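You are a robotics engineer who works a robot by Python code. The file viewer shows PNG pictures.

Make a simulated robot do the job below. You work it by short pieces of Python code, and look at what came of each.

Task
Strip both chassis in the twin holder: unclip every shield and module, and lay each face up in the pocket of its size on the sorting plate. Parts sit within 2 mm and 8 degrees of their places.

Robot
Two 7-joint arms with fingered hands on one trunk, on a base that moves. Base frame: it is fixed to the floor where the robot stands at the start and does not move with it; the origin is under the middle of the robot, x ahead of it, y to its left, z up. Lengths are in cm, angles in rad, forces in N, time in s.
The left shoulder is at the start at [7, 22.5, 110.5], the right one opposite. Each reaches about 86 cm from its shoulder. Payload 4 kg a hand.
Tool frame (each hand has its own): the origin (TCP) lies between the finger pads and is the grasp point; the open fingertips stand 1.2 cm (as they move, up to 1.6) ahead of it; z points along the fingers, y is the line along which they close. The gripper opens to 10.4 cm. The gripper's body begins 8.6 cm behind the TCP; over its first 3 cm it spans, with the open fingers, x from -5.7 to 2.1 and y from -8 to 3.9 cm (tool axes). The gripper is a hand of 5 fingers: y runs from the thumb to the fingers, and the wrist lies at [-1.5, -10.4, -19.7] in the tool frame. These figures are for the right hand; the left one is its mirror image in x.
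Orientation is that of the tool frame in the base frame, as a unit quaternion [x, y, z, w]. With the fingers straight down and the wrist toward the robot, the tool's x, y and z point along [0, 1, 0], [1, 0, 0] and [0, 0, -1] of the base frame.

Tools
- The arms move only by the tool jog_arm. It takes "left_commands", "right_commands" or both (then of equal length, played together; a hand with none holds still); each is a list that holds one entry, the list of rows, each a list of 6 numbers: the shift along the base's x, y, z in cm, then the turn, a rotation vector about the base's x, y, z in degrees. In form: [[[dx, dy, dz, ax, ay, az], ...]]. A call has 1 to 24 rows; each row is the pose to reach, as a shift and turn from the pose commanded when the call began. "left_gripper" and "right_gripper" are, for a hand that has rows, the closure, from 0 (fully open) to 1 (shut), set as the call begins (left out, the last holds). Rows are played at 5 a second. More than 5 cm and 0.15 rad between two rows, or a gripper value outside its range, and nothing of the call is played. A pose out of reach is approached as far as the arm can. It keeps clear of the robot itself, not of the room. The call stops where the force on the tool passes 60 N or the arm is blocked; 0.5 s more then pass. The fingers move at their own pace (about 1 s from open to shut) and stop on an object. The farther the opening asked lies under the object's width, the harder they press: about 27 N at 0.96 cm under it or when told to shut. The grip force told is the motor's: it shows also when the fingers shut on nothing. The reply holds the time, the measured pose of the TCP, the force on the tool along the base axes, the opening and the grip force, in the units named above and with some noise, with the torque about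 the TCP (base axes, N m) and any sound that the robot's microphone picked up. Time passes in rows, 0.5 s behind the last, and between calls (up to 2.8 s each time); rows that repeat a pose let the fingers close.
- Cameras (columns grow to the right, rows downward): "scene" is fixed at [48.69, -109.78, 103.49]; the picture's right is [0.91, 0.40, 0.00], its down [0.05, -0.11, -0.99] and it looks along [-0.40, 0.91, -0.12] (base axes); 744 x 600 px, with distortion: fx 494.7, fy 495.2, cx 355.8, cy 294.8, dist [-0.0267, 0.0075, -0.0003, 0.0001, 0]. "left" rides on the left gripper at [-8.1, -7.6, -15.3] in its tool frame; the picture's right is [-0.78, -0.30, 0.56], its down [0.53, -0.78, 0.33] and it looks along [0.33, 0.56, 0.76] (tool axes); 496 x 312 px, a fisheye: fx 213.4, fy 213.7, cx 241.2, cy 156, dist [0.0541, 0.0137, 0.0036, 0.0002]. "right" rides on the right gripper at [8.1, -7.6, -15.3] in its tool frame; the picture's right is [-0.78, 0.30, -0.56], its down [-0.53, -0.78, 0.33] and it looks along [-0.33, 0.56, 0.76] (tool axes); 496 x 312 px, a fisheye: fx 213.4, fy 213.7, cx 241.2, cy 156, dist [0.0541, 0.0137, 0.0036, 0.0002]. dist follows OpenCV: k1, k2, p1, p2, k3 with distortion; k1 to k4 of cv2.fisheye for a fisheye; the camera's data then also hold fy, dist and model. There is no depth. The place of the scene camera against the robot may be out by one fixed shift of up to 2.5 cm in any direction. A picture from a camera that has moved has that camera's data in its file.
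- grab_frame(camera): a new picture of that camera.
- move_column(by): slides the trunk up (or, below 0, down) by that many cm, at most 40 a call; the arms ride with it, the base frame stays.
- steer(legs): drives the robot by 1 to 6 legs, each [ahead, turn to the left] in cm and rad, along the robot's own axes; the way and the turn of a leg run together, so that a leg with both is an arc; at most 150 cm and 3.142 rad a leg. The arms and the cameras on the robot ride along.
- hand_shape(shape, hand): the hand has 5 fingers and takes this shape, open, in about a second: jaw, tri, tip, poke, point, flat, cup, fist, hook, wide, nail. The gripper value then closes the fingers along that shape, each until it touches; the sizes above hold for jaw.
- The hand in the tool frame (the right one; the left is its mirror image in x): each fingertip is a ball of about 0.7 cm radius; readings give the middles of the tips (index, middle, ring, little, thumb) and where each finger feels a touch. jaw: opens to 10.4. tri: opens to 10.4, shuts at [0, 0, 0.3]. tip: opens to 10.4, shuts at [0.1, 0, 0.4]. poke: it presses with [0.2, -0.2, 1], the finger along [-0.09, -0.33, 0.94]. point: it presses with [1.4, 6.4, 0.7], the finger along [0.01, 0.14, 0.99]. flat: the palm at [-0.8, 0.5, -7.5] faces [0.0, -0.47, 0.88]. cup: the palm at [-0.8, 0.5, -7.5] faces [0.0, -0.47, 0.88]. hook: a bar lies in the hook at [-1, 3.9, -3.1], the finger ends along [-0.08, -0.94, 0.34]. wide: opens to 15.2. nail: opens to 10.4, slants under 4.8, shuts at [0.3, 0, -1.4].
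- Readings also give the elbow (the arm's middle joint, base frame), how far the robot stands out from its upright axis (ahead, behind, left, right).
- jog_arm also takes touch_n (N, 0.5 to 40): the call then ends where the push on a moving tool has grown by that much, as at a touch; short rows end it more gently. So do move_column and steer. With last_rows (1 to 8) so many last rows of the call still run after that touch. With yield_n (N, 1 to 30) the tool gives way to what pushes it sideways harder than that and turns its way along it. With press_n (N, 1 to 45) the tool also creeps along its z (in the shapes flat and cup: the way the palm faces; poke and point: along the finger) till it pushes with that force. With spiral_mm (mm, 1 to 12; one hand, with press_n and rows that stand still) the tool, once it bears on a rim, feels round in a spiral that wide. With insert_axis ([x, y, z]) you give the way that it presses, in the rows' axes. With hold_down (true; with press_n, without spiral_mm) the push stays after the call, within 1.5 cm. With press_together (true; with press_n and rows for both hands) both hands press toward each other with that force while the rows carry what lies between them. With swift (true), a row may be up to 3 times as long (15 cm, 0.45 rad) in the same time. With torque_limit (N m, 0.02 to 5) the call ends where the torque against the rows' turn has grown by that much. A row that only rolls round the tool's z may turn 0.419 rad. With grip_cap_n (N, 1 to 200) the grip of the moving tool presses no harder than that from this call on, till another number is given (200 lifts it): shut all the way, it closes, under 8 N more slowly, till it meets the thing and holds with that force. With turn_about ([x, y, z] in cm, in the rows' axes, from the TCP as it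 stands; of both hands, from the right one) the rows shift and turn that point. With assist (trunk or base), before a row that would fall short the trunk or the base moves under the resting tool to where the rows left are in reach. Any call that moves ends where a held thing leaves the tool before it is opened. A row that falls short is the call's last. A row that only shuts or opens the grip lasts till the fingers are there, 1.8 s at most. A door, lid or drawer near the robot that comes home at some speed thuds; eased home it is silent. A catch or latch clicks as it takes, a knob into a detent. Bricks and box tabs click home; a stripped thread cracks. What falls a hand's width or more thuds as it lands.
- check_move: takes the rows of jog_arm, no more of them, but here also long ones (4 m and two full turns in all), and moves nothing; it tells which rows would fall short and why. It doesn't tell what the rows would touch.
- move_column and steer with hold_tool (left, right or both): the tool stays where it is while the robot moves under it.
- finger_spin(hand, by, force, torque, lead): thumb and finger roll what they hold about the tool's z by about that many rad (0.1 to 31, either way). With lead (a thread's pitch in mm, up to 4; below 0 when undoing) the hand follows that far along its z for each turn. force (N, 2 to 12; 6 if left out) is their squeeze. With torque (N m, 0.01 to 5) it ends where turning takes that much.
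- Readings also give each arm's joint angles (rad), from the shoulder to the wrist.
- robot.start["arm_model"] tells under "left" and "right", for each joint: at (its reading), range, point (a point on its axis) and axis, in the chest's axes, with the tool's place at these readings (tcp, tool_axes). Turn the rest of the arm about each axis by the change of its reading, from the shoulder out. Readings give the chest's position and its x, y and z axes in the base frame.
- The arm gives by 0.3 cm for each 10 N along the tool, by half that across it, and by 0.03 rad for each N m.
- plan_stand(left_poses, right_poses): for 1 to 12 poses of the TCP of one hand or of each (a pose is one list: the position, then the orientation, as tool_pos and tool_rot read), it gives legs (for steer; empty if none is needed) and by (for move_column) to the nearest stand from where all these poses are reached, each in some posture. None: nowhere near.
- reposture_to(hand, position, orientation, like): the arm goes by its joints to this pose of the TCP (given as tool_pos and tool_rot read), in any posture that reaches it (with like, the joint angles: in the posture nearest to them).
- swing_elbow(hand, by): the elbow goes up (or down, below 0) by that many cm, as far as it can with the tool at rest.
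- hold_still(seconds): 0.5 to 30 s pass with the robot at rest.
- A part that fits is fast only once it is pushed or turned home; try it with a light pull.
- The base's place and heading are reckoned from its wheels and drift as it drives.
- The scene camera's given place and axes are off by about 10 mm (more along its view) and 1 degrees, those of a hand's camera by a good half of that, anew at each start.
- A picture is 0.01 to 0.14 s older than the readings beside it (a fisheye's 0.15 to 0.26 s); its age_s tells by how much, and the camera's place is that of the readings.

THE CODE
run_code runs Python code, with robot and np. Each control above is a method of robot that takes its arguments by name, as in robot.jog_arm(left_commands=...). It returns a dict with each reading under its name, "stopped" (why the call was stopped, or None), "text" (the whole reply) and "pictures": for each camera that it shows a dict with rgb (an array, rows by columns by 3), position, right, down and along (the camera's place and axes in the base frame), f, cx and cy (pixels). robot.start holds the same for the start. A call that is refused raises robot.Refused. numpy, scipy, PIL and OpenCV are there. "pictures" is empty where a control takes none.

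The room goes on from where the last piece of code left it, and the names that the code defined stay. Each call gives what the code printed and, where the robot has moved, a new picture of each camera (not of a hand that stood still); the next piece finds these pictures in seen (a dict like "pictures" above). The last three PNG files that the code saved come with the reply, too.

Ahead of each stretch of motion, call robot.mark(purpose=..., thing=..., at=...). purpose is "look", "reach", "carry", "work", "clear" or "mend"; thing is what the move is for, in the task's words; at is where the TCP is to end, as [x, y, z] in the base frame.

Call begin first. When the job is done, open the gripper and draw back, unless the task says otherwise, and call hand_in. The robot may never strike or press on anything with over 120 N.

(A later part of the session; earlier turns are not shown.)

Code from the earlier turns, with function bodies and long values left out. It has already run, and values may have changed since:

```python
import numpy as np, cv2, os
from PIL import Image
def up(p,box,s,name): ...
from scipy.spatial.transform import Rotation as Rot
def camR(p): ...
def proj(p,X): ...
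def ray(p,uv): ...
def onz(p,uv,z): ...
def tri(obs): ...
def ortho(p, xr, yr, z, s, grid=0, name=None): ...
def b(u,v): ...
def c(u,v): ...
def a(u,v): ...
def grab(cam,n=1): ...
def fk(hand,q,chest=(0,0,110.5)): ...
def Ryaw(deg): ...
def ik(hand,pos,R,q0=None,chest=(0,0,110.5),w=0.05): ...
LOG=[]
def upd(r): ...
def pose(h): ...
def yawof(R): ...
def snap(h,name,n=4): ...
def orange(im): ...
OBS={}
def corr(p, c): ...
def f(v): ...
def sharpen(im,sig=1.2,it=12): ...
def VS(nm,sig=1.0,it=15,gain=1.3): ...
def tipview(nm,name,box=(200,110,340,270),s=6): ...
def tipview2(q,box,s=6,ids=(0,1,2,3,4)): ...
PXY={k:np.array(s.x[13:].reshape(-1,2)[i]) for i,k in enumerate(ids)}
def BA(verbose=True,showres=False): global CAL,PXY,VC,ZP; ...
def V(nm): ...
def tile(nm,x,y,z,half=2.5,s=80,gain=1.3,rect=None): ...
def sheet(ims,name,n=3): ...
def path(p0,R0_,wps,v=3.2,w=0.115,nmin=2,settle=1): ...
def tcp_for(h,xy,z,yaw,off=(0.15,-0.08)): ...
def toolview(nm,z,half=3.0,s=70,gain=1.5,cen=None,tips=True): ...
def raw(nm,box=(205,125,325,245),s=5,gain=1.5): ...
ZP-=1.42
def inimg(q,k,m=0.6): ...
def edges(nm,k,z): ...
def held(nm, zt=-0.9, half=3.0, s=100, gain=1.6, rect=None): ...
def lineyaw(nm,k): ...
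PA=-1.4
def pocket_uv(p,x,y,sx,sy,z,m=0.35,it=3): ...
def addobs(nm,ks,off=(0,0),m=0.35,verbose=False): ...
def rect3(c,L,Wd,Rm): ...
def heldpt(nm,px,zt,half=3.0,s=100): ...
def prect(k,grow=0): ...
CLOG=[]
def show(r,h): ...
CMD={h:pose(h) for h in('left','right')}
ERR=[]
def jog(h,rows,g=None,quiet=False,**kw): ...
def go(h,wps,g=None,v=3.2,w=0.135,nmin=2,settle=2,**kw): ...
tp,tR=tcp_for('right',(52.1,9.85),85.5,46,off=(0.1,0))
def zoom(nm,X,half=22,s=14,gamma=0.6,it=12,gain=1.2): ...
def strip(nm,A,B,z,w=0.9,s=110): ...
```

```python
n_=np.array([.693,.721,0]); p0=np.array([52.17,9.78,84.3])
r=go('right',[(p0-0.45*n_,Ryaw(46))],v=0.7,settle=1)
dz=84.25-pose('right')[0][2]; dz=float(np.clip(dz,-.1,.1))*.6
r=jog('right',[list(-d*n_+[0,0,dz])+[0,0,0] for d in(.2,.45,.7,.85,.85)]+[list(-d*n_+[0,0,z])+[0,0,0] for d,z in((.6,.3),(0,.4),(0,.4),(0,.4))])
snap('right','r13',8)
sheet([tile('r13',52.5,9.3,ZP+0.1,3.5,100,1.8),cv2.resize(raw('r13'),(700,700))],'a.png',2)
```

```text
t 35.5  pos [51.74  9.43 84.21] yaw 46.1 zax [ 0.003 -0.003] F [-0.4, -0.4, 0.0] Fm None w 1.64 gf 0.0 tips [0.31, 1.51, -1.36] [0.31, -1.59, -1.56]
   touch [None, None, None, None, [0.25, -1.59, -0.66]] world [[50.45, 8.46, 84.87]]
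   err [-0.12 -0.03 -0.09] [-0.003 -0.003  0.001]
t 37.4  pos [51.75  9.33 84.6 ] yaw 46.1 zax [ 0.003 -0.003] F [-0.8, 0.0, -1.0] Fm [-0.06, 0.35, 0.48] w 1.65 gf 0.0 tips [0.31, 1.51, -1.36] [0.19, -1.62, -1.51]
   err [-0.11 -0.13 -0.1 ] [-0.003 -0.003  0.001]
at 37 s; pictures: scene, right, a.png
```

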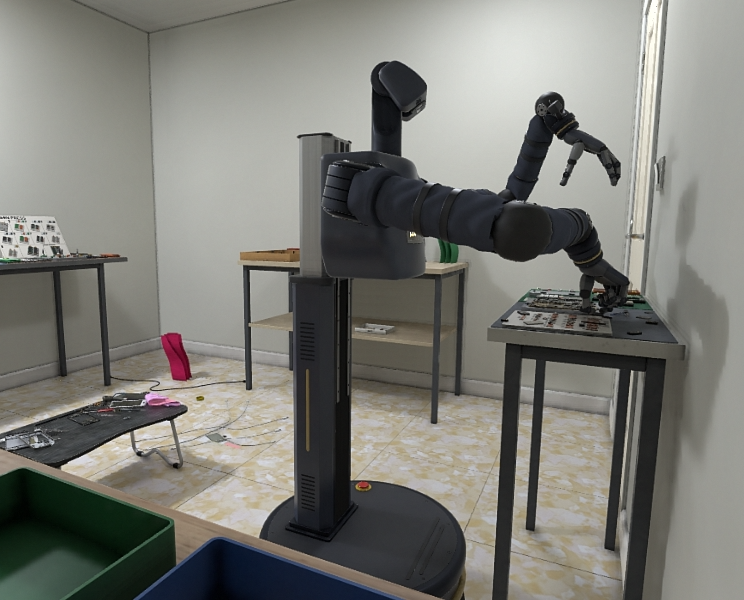

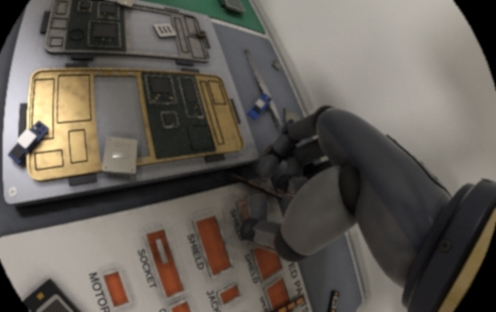

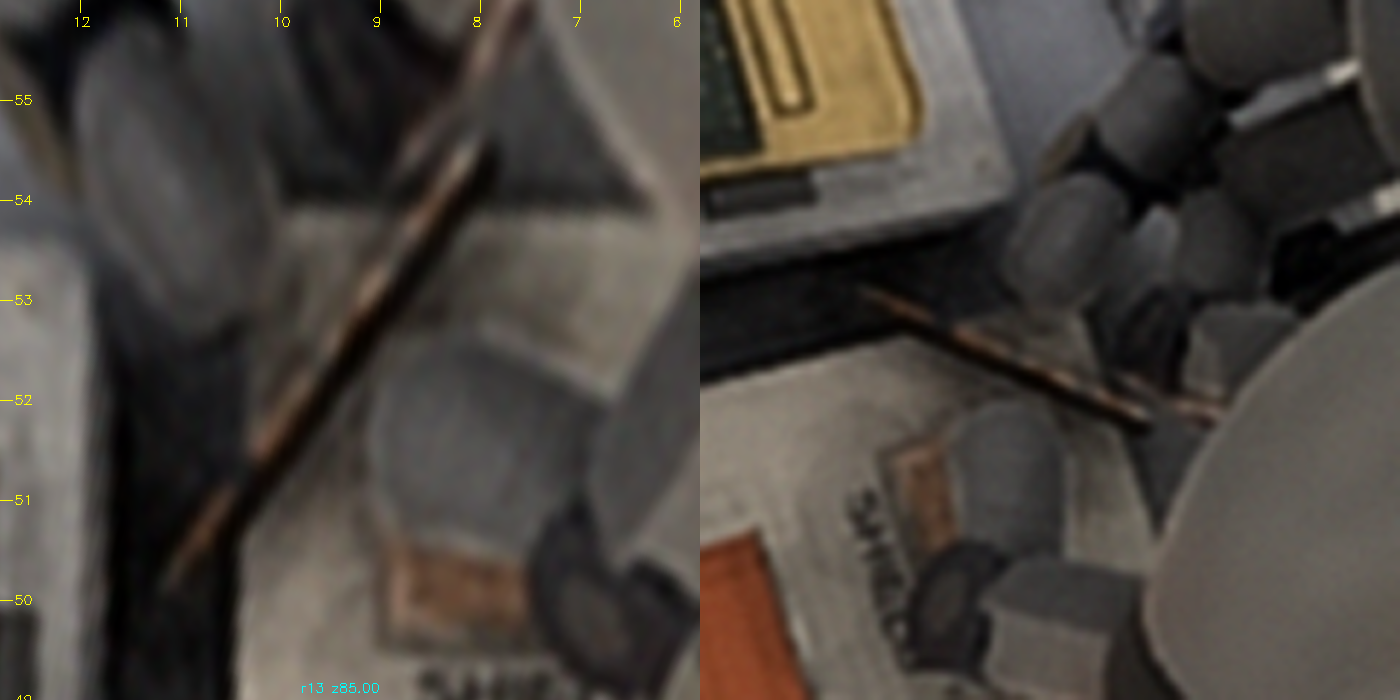

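```python
def press(h,f=3,n=5,d=(0,0,0),g=None,**kw): return jog(h,[list(d)+[0,0,0]]*n,g=g,press_n=f,**kw)
def lift(h,H=2.0,settle=2,**kw):
    zs=[0.5]
    while zs[-1]+0.8<H: zs.append(zs[-1]+0.8)
    return jog(h,[[0,0,z,0,0,0] for z in zs+[H]*(1+settle)],**kw)
tp,tR=tcp_for('right',(51.85,9.92),84.35,54,off=(0.1,-0.03))
robot.mark(purpose='reach',thing='long aerial',at=[float(x) for x in tp])
r=go('right',[(tp+[.06,.06,0],tR)],g=0.88,v=0.7,settle=0)
r=press('right',3,5)
r=press('right',3,3,g=1.0,grip_cap_n=5)
snap('right','r14',4)
robot.mark(purpose='carry',thing='long aerial',at=[36.9,0.9,85])
r=lift('right',2.0)
snap('right','r15',8)
sheet([held('r14',-.85,3.5,100,1.8),held('r15',-.85,3.5,100,1.8)],'a.png',2)
```

```text
t 38.3  pos [52.1   9.87 84.4 ] yaw 54.3 zax [-0.     0.006] F [0.6, -1.0, 2.4] Fm None w 1.29 gf 0.1 tips [0.38, 1.17, -1.48] [0.2, -1.35, -1.65]
   touch [[0.49, 2.22, -1.0], None, None, None, None] world [[53.0, 11.95, 85.41]]
   err [ 0.09 -0.08  0.05] [0.006 0.    0.004]
t 39.5  pos [52.04  9.81 84.4 ] yaw 54.1 zax [0.002 0.006] F [0.2, -3.7, 3.5] Fm [-0.07, -2.67, 3.27] w 1.24 gf 0.2 tips [0.29, 1.28, -1.38] [0.11, -1.38, -1.45]
   touch [[0.53, 2.31, -0.98], None, None, None, None] world [[52.96, 11.99, 85.39]]
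   err [ 0.03 -0.14  0.09] [ 0.006 -0.002  0.002]
t 41.2  pos [52.09  9.99 84.48] yaw 54.0 zax [0.002 0.008] F [1.8, -0.9, 3.2] Fm [1.24, -0.38, 2.68] w 0.0 gf 5.2 tips [0.51, 0.3, -1.4] [0.22, -0.69, -1.5]
   touch [[0.53, 2.17, -1.13], None, None, None, None] world [[52.93, 12.05, 85.63]]
   err [0.08 0.04 0.09] [ 0.008 -0.002 -0.   ]
t 42.4  pos [51.97  9.92 86.26] yaw 54.1 zax [-0.     0.006] F [0.2, 0.8, 0.8] Fm [0.16, 0.32, 0.13] w 0.0 gf 5.4 tips [0.51, 0.3, -1.4] [0.22, -0.69, -1.5]
   err [-0.04 -0.03 -0.13] [0.006 0.    0.002]
at 42 s; pictures: scene, right, a.png
```

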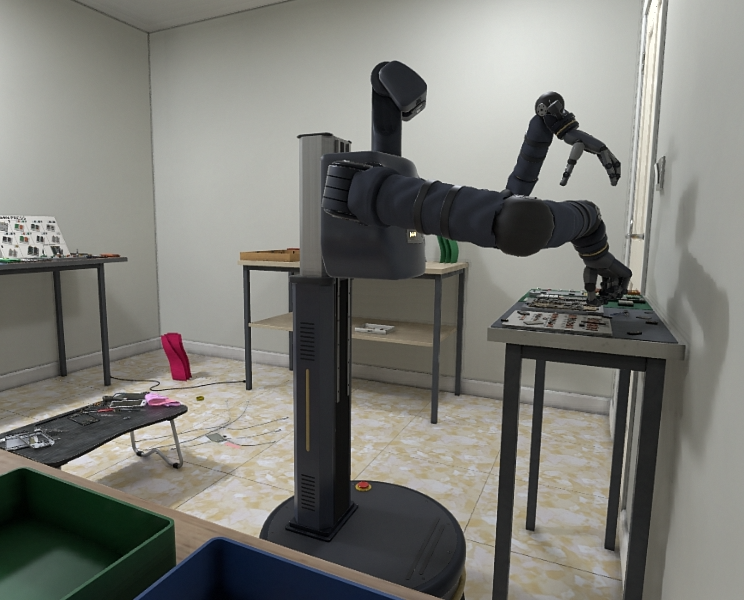

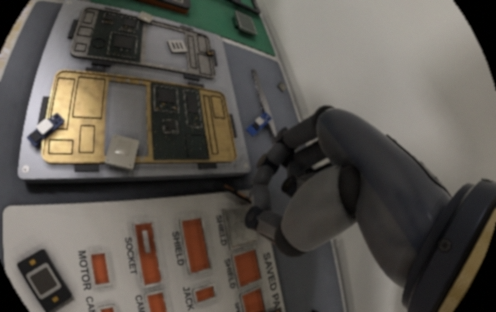

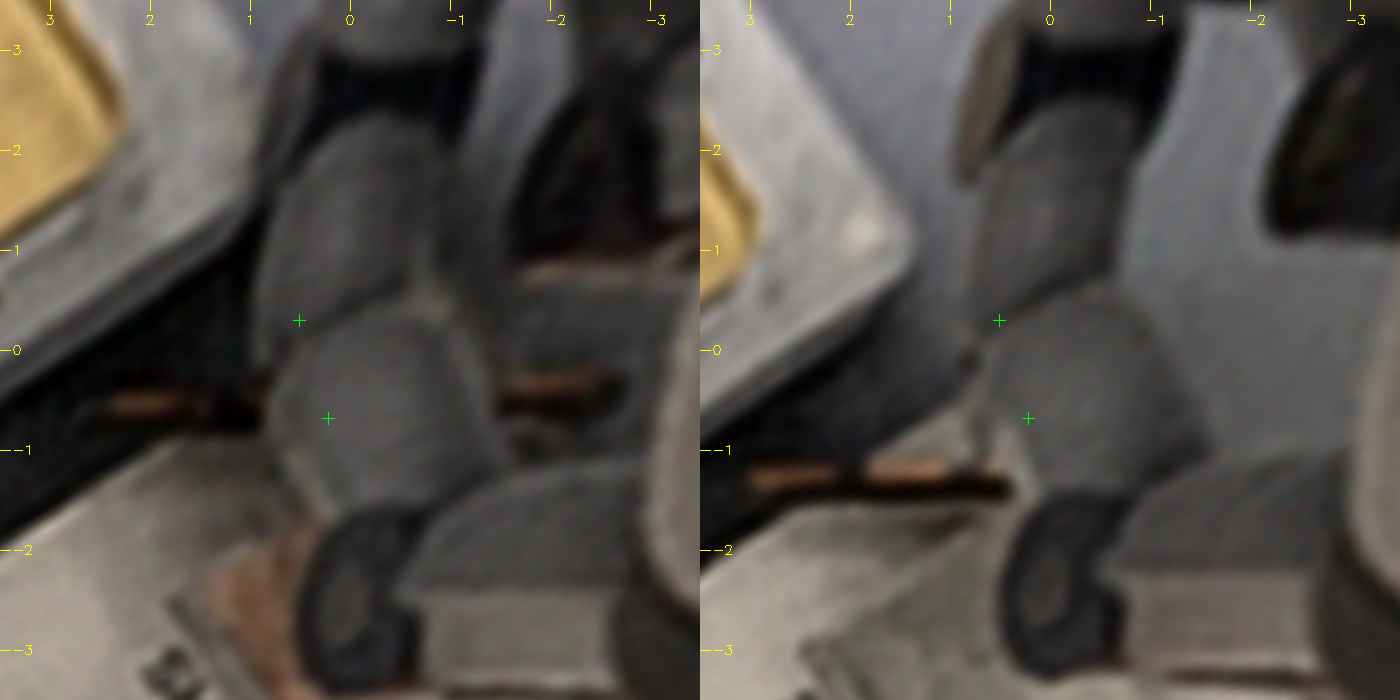

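```python
PXY[6]=np.array([46.62,6.82]); PXY[11]=np.array([43.08,6.9])
addobs('r15',[6,7],verbose=True); addobs('r14',[6,7],verbose=True); addobs('r12',[6,7],verbose=True);addobs('r13',[6,7],verbose=True)
rc=[(52.12,9.59,5.4,0.42,56.4-90)]
sheet([tile('r14',52.3,9.5,85.05,3.5,100,2.0,rc),tile('r15',52.3,9.5,85.05,3.5,100,2.0,rc)],'a.png',2)
```

```text
6 [ 0.06 -0.05] 1.12
6 [-0.01 -0.02] 1.13
6 [ 0.09 -0.03] 1.12
6 [ 0.1  -0.09] 1.14
at 42 s; pictures: a.png
```

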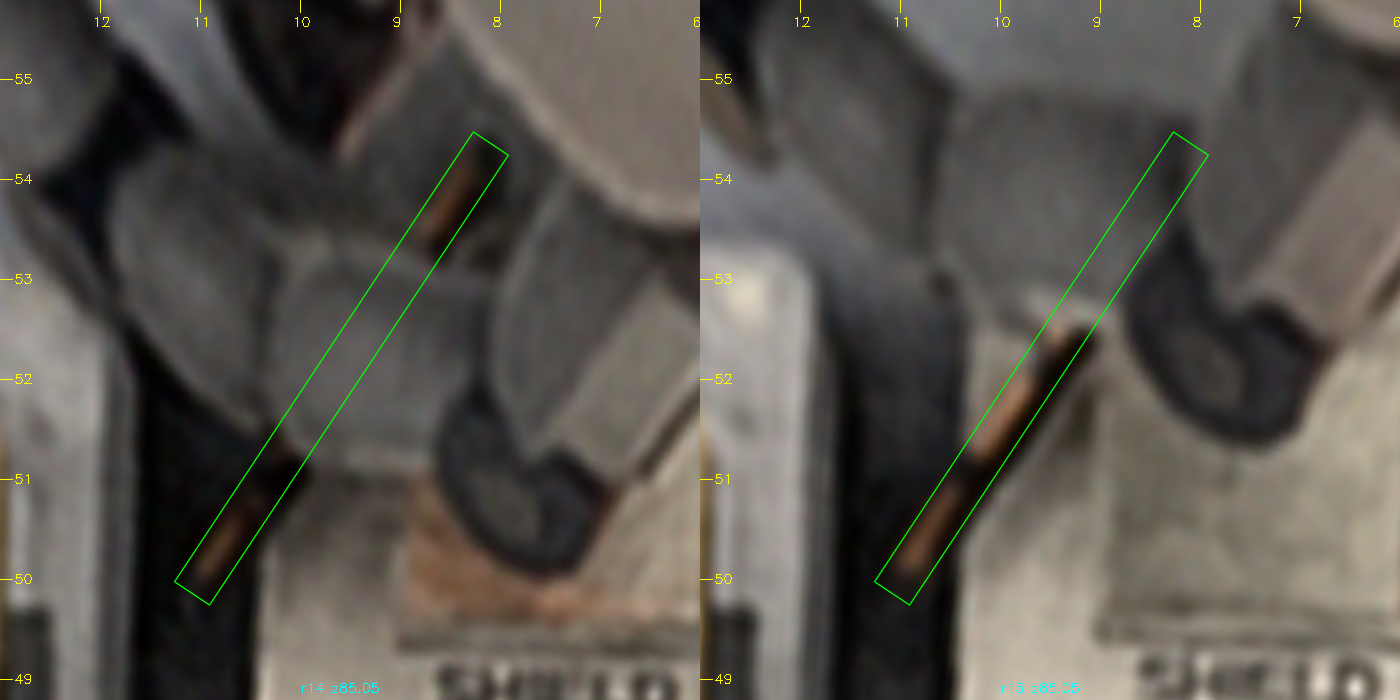

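```python
for n in('r12','r13','r14','r15'): OBS.pop(n)
tp,tR=tcp_for('right',(53.37,8.76),84.35,56.4,off=(0.22,-0.08))
robot.mark(purpose='mend',thing='long aerial',at=[float(x) for x in tp])
r=go('right',[(tp+[0,0,1.0],tR),(tp,tR,0.6)],g=0.88,v=1.2,settle=0)
r=press('right',3,6)
snap('right','r14',4)
sheet([held('r14',-.85,3.5,100,1.8),tile('r14',52.3,9.5,85.05,3.5,100,2.0,rc)],'a.png',2)
```

```text
t 43.7  pos [53.65  8.66 84.28] yaw 56.6 zax [ 0.002 -0.001] F [0.2, 0.5, 0.1] Fm None w 1.2 gf 0.1 tips [0.26, 1.33, -1.27] [0.21, -1.4, -1.54]
   err [ 0.05 -0.04 -0.07] [-0.001 -0.002  0.004]
t 45.1  pos [53.55  8.71 84.23] yaw 56.6 zax [ 0.003 -0.003] F [0.6, -1.3, 3.3] Fm [-0.03, -0.38, 2.24] w 1.25 gf 0.1 tips [0.26, 1.33, -1.27] [0.27, -1.42, -1.53]
   touch [None, None, None, None, [0.49, -1.4, -0.85]] world [[52.37, 7.81, 85.08]]
   err [-0.05  0.01  0.09] [-0.003 -0.003  0.004]
at 45 s; pictures: scene, right, a.png
```

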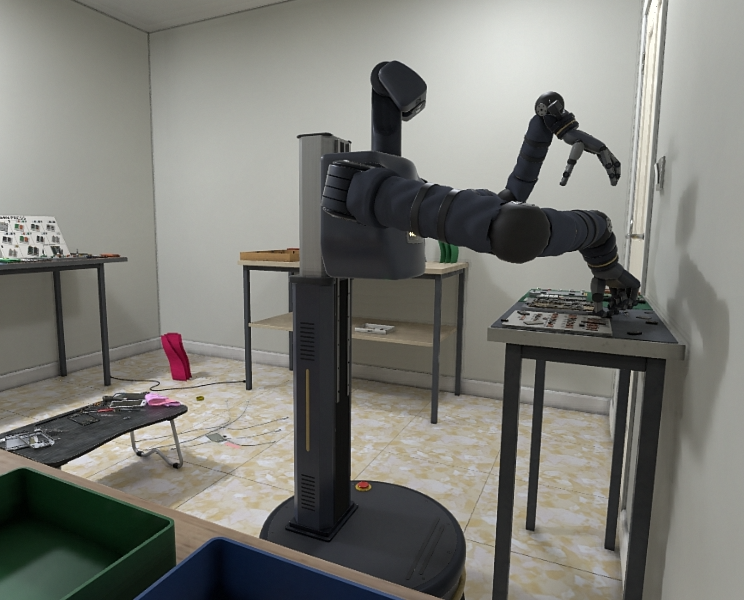

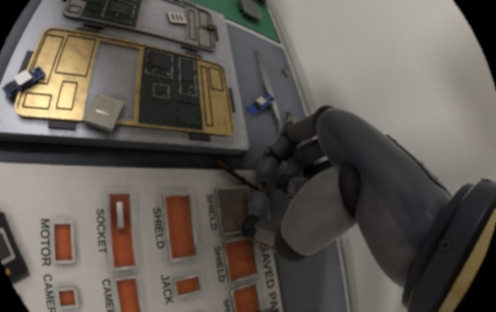

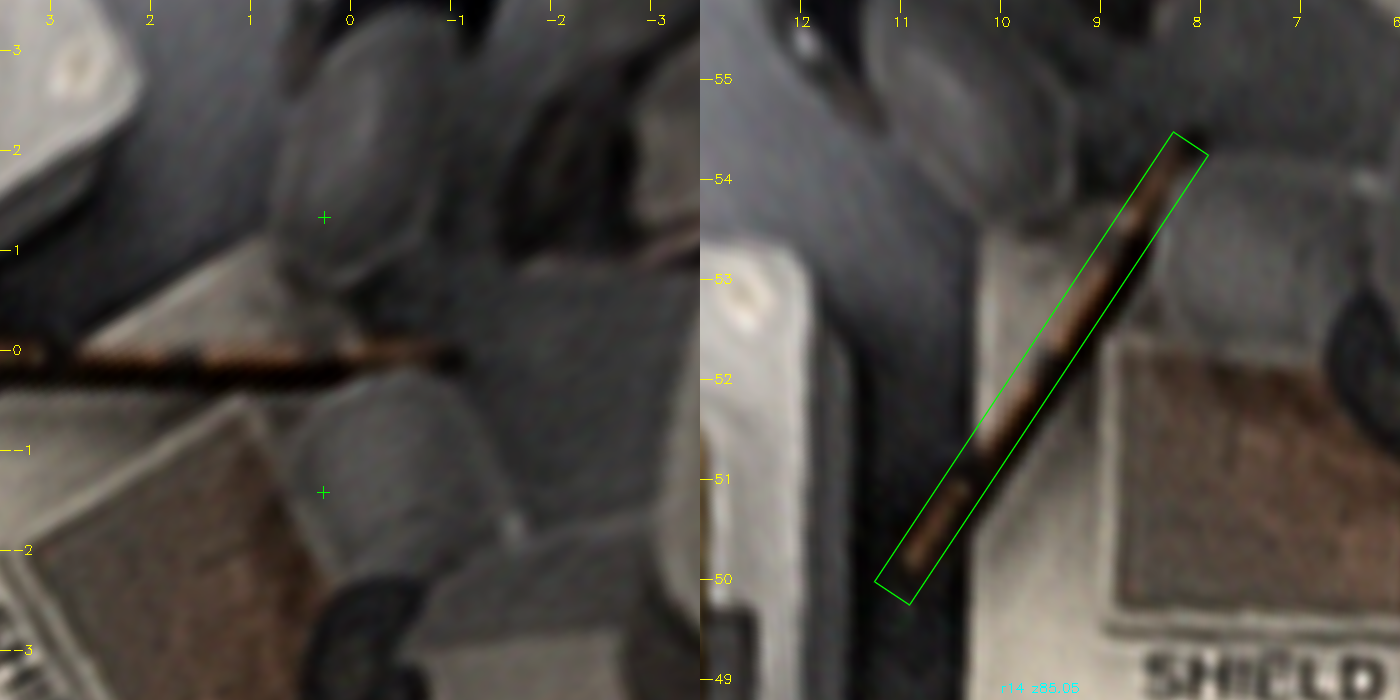

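```python
r=press('right',3,3,g=1.0,grip_cap_n=5)
robot.mark(purpose='carry',thing='long aerial',at=[36.9,-0.5,85])
r=lift('right',2.0)
snap('right','r15',8)
sheet([held('r15',-.85,4.5,80,1.8),cv2.resize(raw('r15'),(720,720))],'a.png',2)
```

```text
t 47.0  pos [53.6   8.63 84.19] yaw 56.6 zax [ 0.002 -0.001] F [2.2, 1.8, 2.5] Fm [1.13, 1.48, 2.33] w 0.0 gf 5.3 tips [0.41, 0.47, -1.34] [0.22, -0.9, -1.63]
   touch [[0.12, 0.03, -0.75], None, None, None, [0.01, -0.51, -0.89]] world [[53.51, 8.72, 84.94], [53.31, 8.21, 85.08]]
   err [ 0.   -0.07  0.09] [-0.001 -0.002  0.004]
t 48.2  pos [53.53  8.6  85.93] yaw 56.6 zax [ 0.003 -0.003] F [0.3, -0.1, -0.8] Fm [-0.36, -0.37, -0.03] w 0.0 gf 5.1 tips [0.39, 0.43, -1.26] [0.17, -0.86, -1.53]
   touch [[-0.02, -0.01, -0.86], None, None, None, [0.02, -0.39, -0.91]] world [[53.54, 8.58, 86.79], [53.3, 8.29, 86.84]]
   err [-0.07 -0.1  -0.17] [-0.003 -0.003  0.004]
at 48 s; pictures: scene, right, a.png
```

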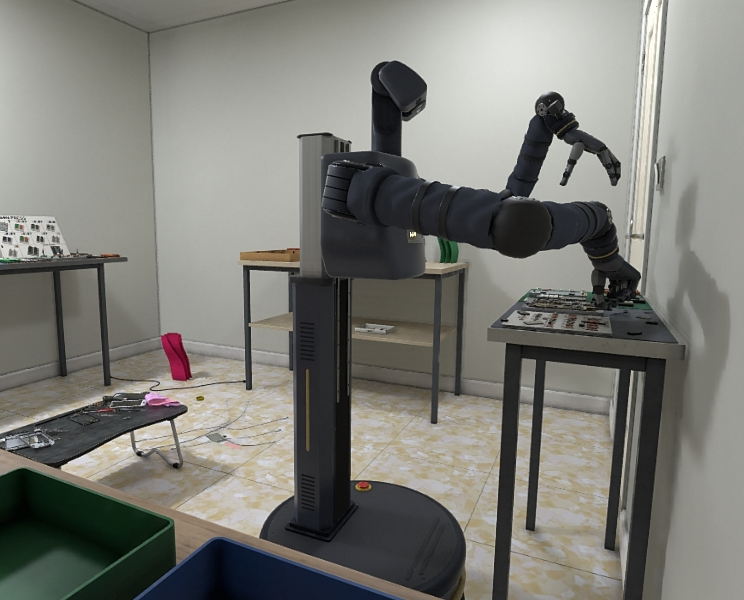

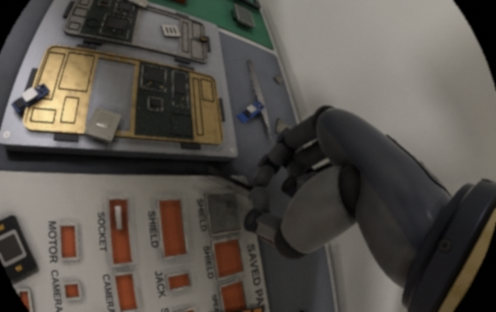

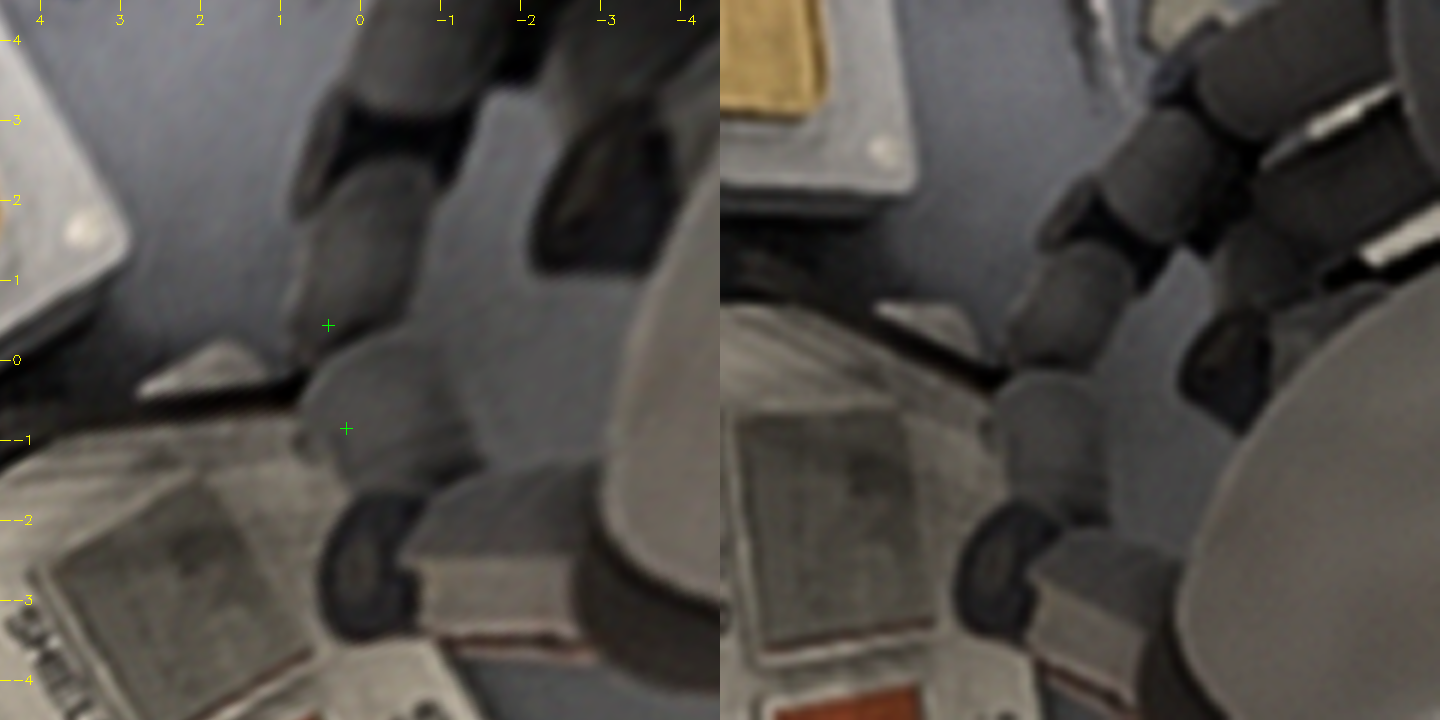

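```python
tp,tR=tcp_for('right',PXY[20],85.1,PA-4,off=(1.6,-0.4))
robot.mark(purpose='carry',thing='long aerial',at=[float(x) for x in tp])
r=go('right',[((50,7,86.6),Ryaw(44)),(tp+[.6,.3,1.1],Ryaw(-2)),(tp,tR,0.8)])
snap('right','r16',12); addobs('r16',[6,7,8,12,13,16,17,18],verbose=True)
sheet([held('r16',-.85,4.5,80,1.8),tile('r16',37,1.5,ZP,4.5,80,1.8)],'a.png',2)
```

```text
t 50.9  pos [37.2  -0.88 85.09] yaw -5.3 zax [ 0.001 -0.001] F [0.2, -0.3, 0.2] Fm [0.0, -0.29, 0.34] w 0.0 gf 5.5 tips [0.46, 0.32, -1.39] [0.28, -0.88, -1.52]
   touch [[-0.03, -0.08, -0.91], None, None, None, [-0.06, -0.47, -0.9]] world [[37.12, -0.9, 86.0], [36.73, -0.9, 85.99]]
   err [ 0.09 -0.12 -0.01] [-0.001 -0.001  0.002]
6 [-0.03 -0.06] 1.05
7 [-0.06  0.12] 0.95
8 [-0.1   0.18] 0.87
12 [-0.01  0.13] 0.87
13 [-0.01  0.16] 0.79
16 [0.05 0.08] 0.87
17 [0.06 0.11] 0.75
18 [0.04 0.15] 0.81
at 51 s; pictures: scene, right, a.png
```

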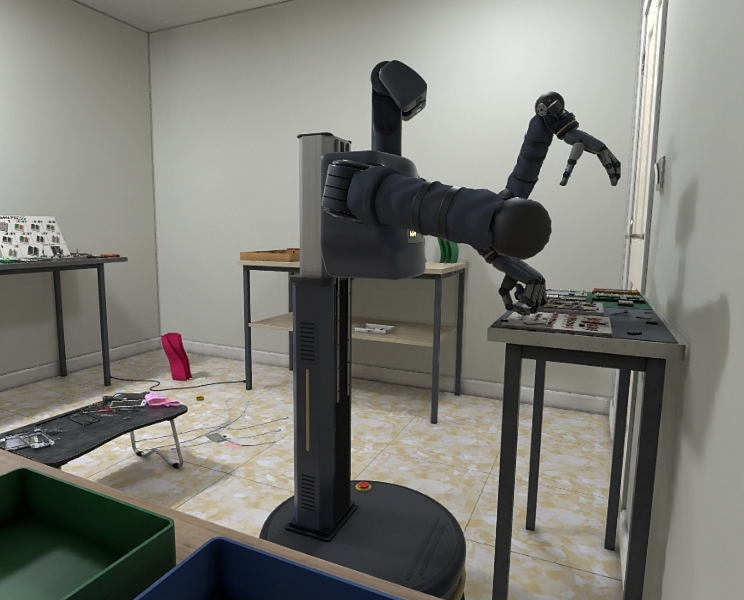

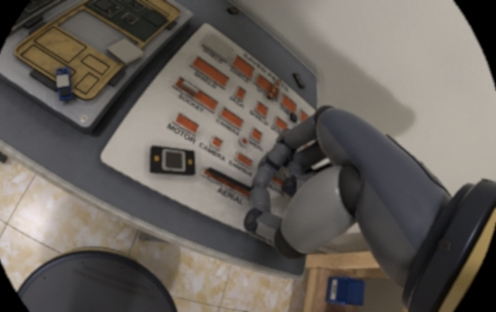

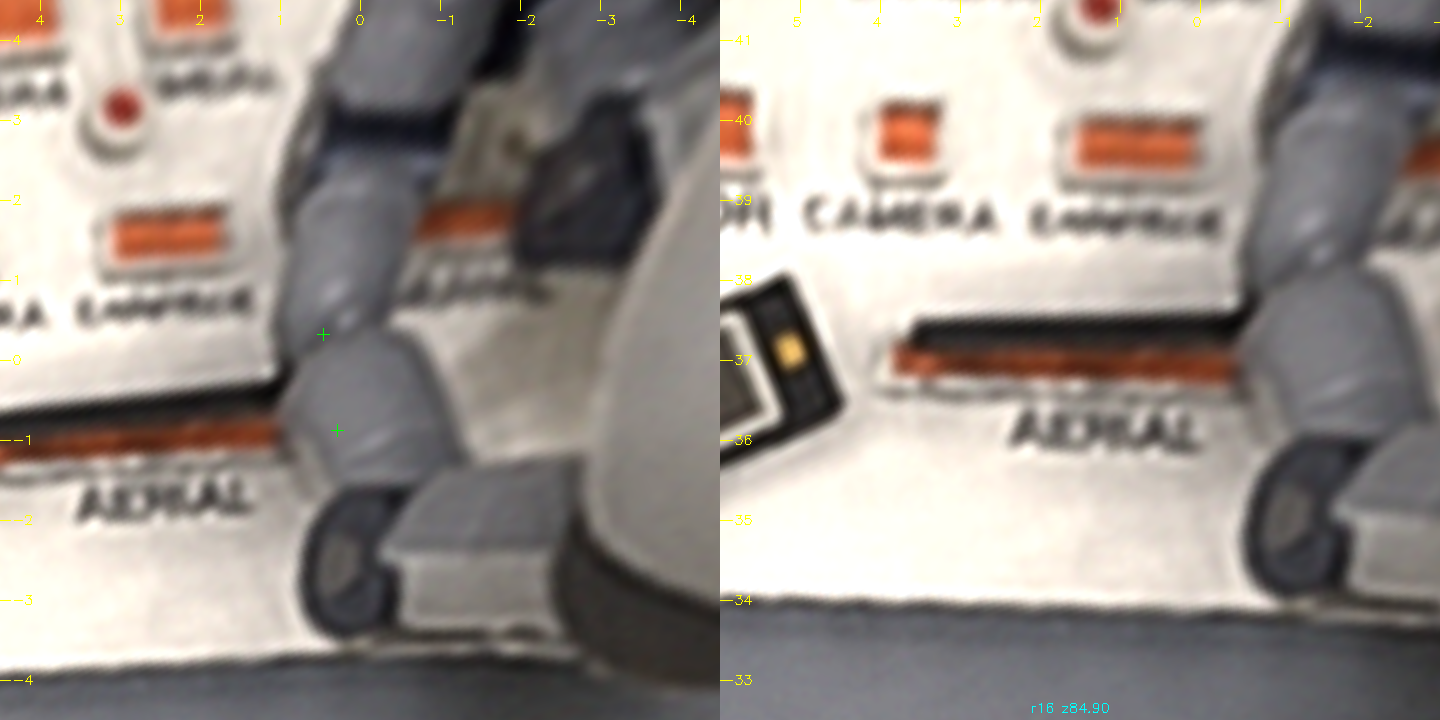

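```python
snap('right','r16',40)
def hstrip(nm,zt=-0.85,x0=5.2,x1=-1,y0=0.4,y1=-1.6,s=115):
    q=V(nm); pp,R=q['tool']; X,Y=np.meshgrid(np.arange(x0,x1,-1/s),np.arange(y0,y1,-1/s))
    uv=proj(q,pp+np.stack([X,Y,np.full_like(X,zt)],-1)@R.T).astype(np.float32)
    im=cv2.remap(sharpen(q['rgb'],1.0,25).astype(np.float32),uv[...,0],uv[...,1],cv2.INTER_CUBIC)
    g=np.clip((np.clip(im,0,255)/255)**0.5*1.2*255,0,255).astype(np.uint8)
    c=(im[...,0]-im[...,2]); c=np.clip(128+c*6,0,255).astype(np.uint8)
    return np.hstack([g,np.dstack([c]*3)])
Image.fromarray(np.vstack([hstrip('r16'),hstrip('r15'),hstrip('r14')])).save('a.png')
sheet([zoom('r16',(37,1,85.8),30,10),zoom('r16',(50.5,-.7,85),30,10),zoom('r2',(51,-.7,85),30,10),zoom('r13',(52.3,9.5,85),30,10)],'b.png',2)
```

```text
at 51 s; pictures: a.png, b.png
```

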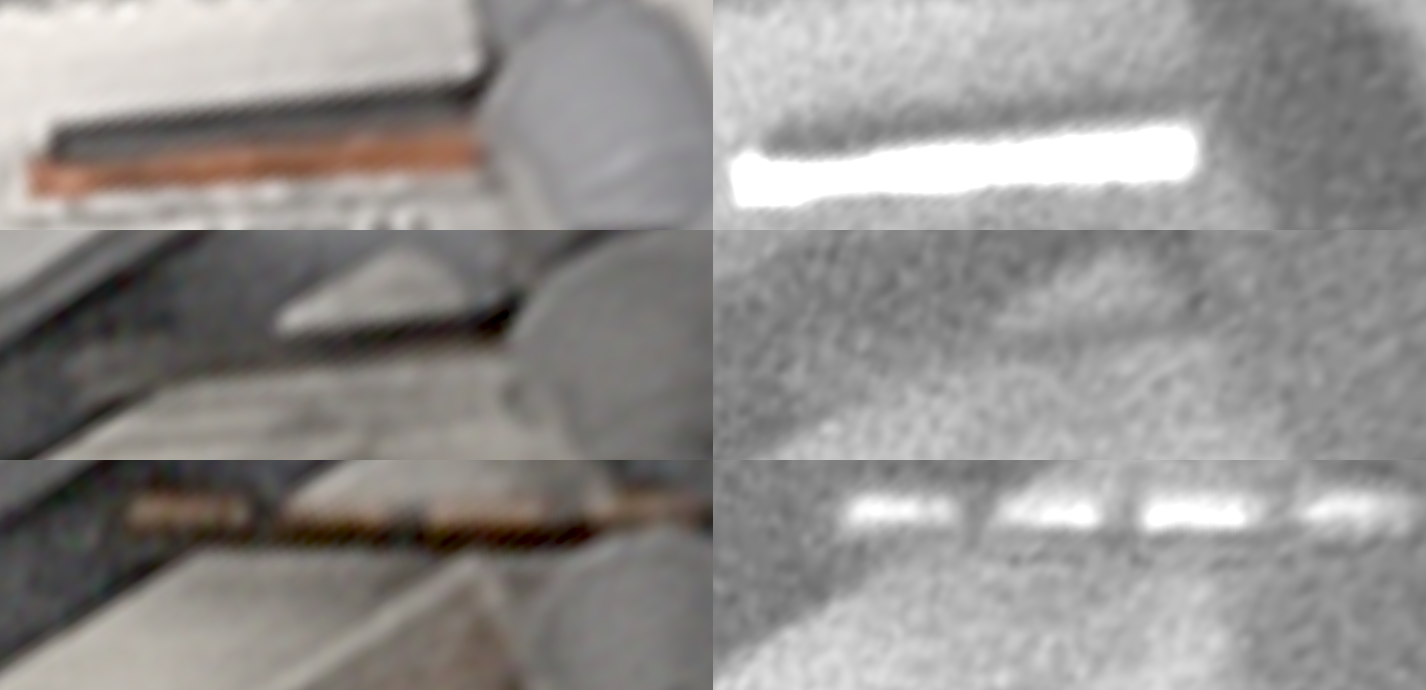

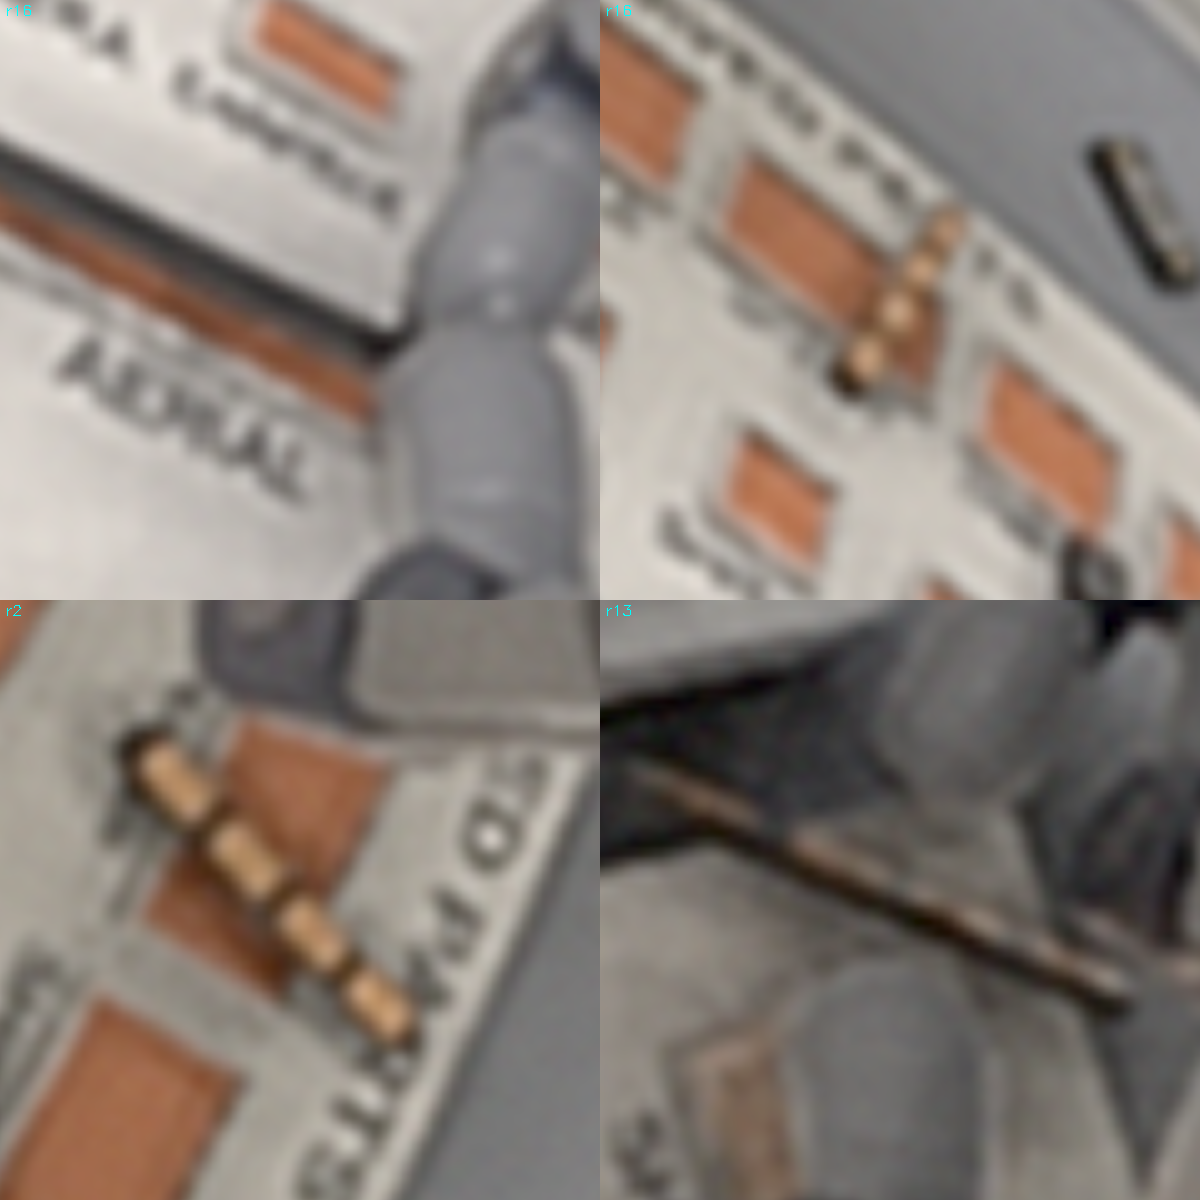

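```python
r=jog('right',[[-.02,.05,-.1,0,0,2],[-.04,.08,-.4,0,0,2.8],[-.04,.08,-.65,0,0,2.8]],quiet=True)
r=press('right',2,6)
snap('right','r17',12); addobs('r17',[6,7,8,12,13,16,17,18],verbose=True)
def pview(nm,k,z=None,half=3.2,s=110,gain=1.5,rect=True):
    return tile(nm,*PXY[k],ZP+.1 if z is None else z,half,s,gain,[prect(k)] if rect else None)
sheet([pview('r17',20),pview('r17',20,rect=False)],'a.png',2)
```

```text
t 53.3  pos [37.13 -0.85 84.23] yaw -2.4 zax [ 0.001 -0.004] F [-0.8, -0.7, 2.4] Fm [0.13, -0.03, 1.44] w 0.0 gf 5.1 tips [0.36, 0.27, -1.48] [0.29, -0.65, -1.74]
   err [ 0.06 -0.17  0.  ] [-0.004 -0.001  0.003]
6 [ 0.01 -0.19] 1.05
7 [-0.03 -0.03] 0.93
8 [-0.03 -0.  ] 0.87
12 [-0.   -0.03] 0.88
13 [-0.   -0.01] 0.77
16 [ 0.03 -0.04] 0.87
17 [ 0.03 -0.05] 0.77
18 [ 0.02 -0.01] 0.84
at 53 s; pictures: scene, right, a.png
```

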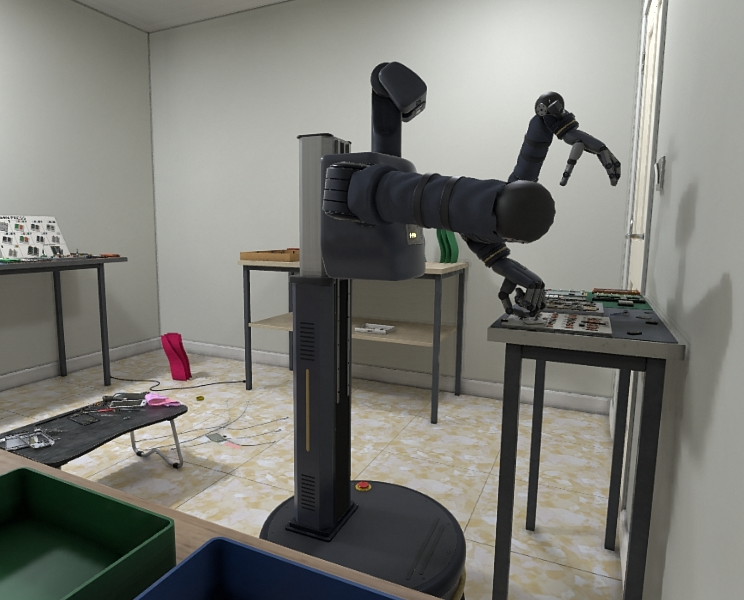

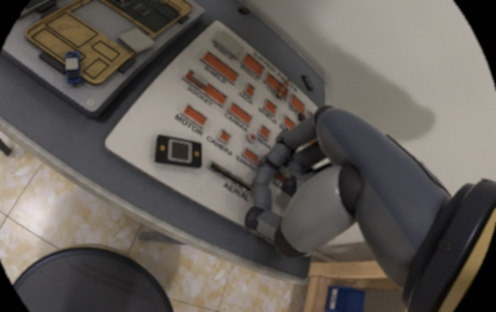

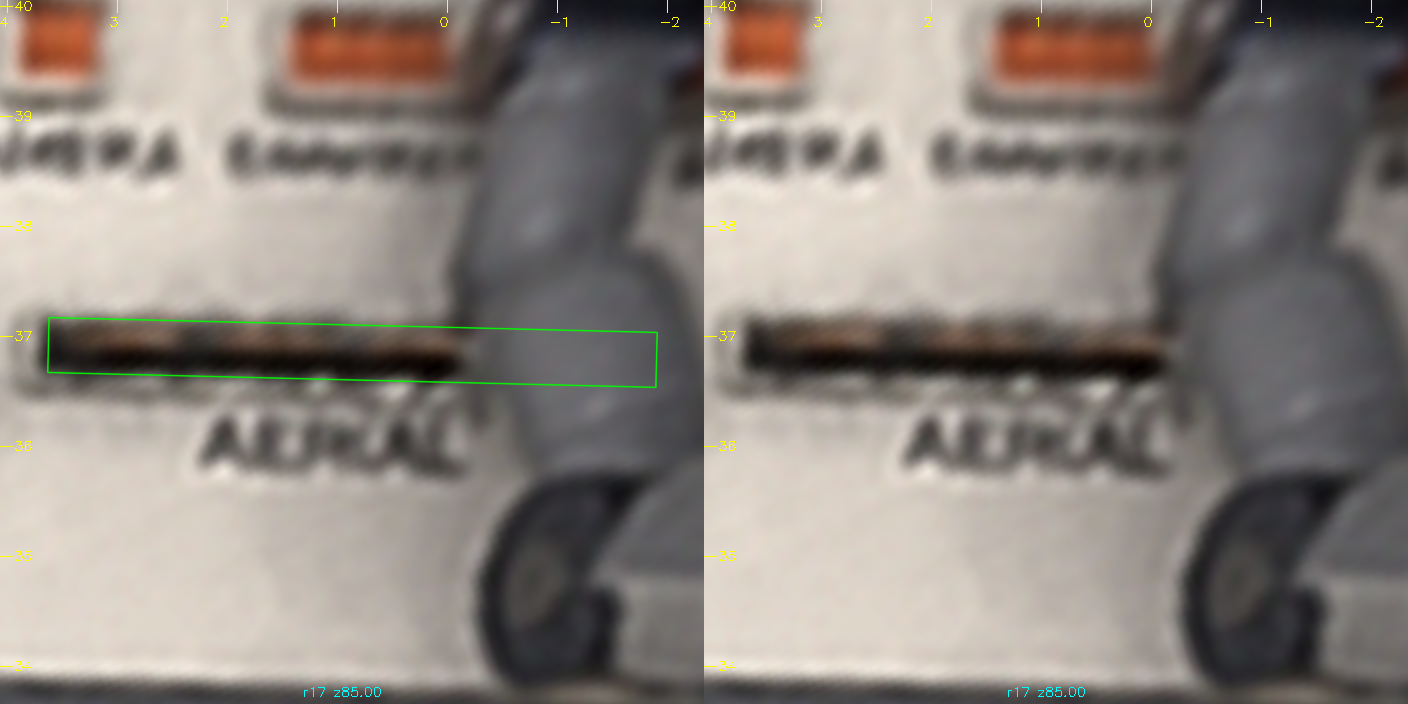

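```python
print(r['text'].split('right_tool_pos')[1][:700])
robot.mark(purpose='clear',thing='long aerial',at=[38.5,-3.5,87])
p=CMD['right'][0]
r=go('right',[(p+[0,0,1.0],Ryaw(-2.4),0.8),((39.0,-4.5,87.0),Ryaw(-15))],g=0.88)
snap('right','r18',12); addobs('r18',[7,8,12,13,16,17,18],verbose=True)
sheet([pview('r18',20),pview('r18',20,rect=False)],'a.png',2)
ortho(VS('r18'),(32,60),(-11,13),ZP+.1,40,1,'b.png')
```

```text
: [37.13, -0.85, 84.23]
right_tool_rot: [0.722, 0.692, -0.001, 0.002]
right_wrist_force: [-0.8, -0.7, 2.4]
right_mean force: [0.13, -0.03, 1.44]
right_ft_torque: [0.01, -0.03, -0.03]
right_gripper_width: 0.0
right_gripper_force: 5.1
right_shape: nail
right_fingertips: [[0.36, 0.27, -1.48], [-0.8, -0.28, -5.69], [-2.52, -0.48, -6.41], [-3.62, -0.64, -7.0], [0.29, -0.65, -1.74]]
right_joint angles: [1.45, 0.295, -1.719, 2.323, 0.789, -1.829, 2.021]
right_elbow: [38.9, -30.14, 105.88]
right joints allow a turn about the tool's z of: [0.873, -4.887]
trunk travel left (down, up): [-60.0, 34.0]
robot x, y, heading: [-0.08, 0.05, -0.001]
stands out: [55.9, 27.0, 56.9, 37.2]
chest position: [-0.15, 
t 54.8  pos [38.98 -4.6  87.06] yaw -14.5 zax [0.002 0.001] F [0.7, 0.0, 0.0] Fm [-0.32, 0.01, -0.08] w 1.34 gf 0.1 tips [0.26, 1.38, -1.47] [0.27, -1.4, -1.54]
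   err [-0.02 -0.1   0.06] [ 0.001 -0.002  0.008]
7 [-0.03  0.02] 1.0
8 [-0.07  0.05] 0.92
12 [0.   0.01] 0.89
13 [-0.    0.06] 0.82
16 [ 0.05 -0.03] 0.9
17 [0.05 0.01] 0.75
18 [0.05 0.04] 0.82
at 55 s; pictures: scene, right, a.png, b.png
```

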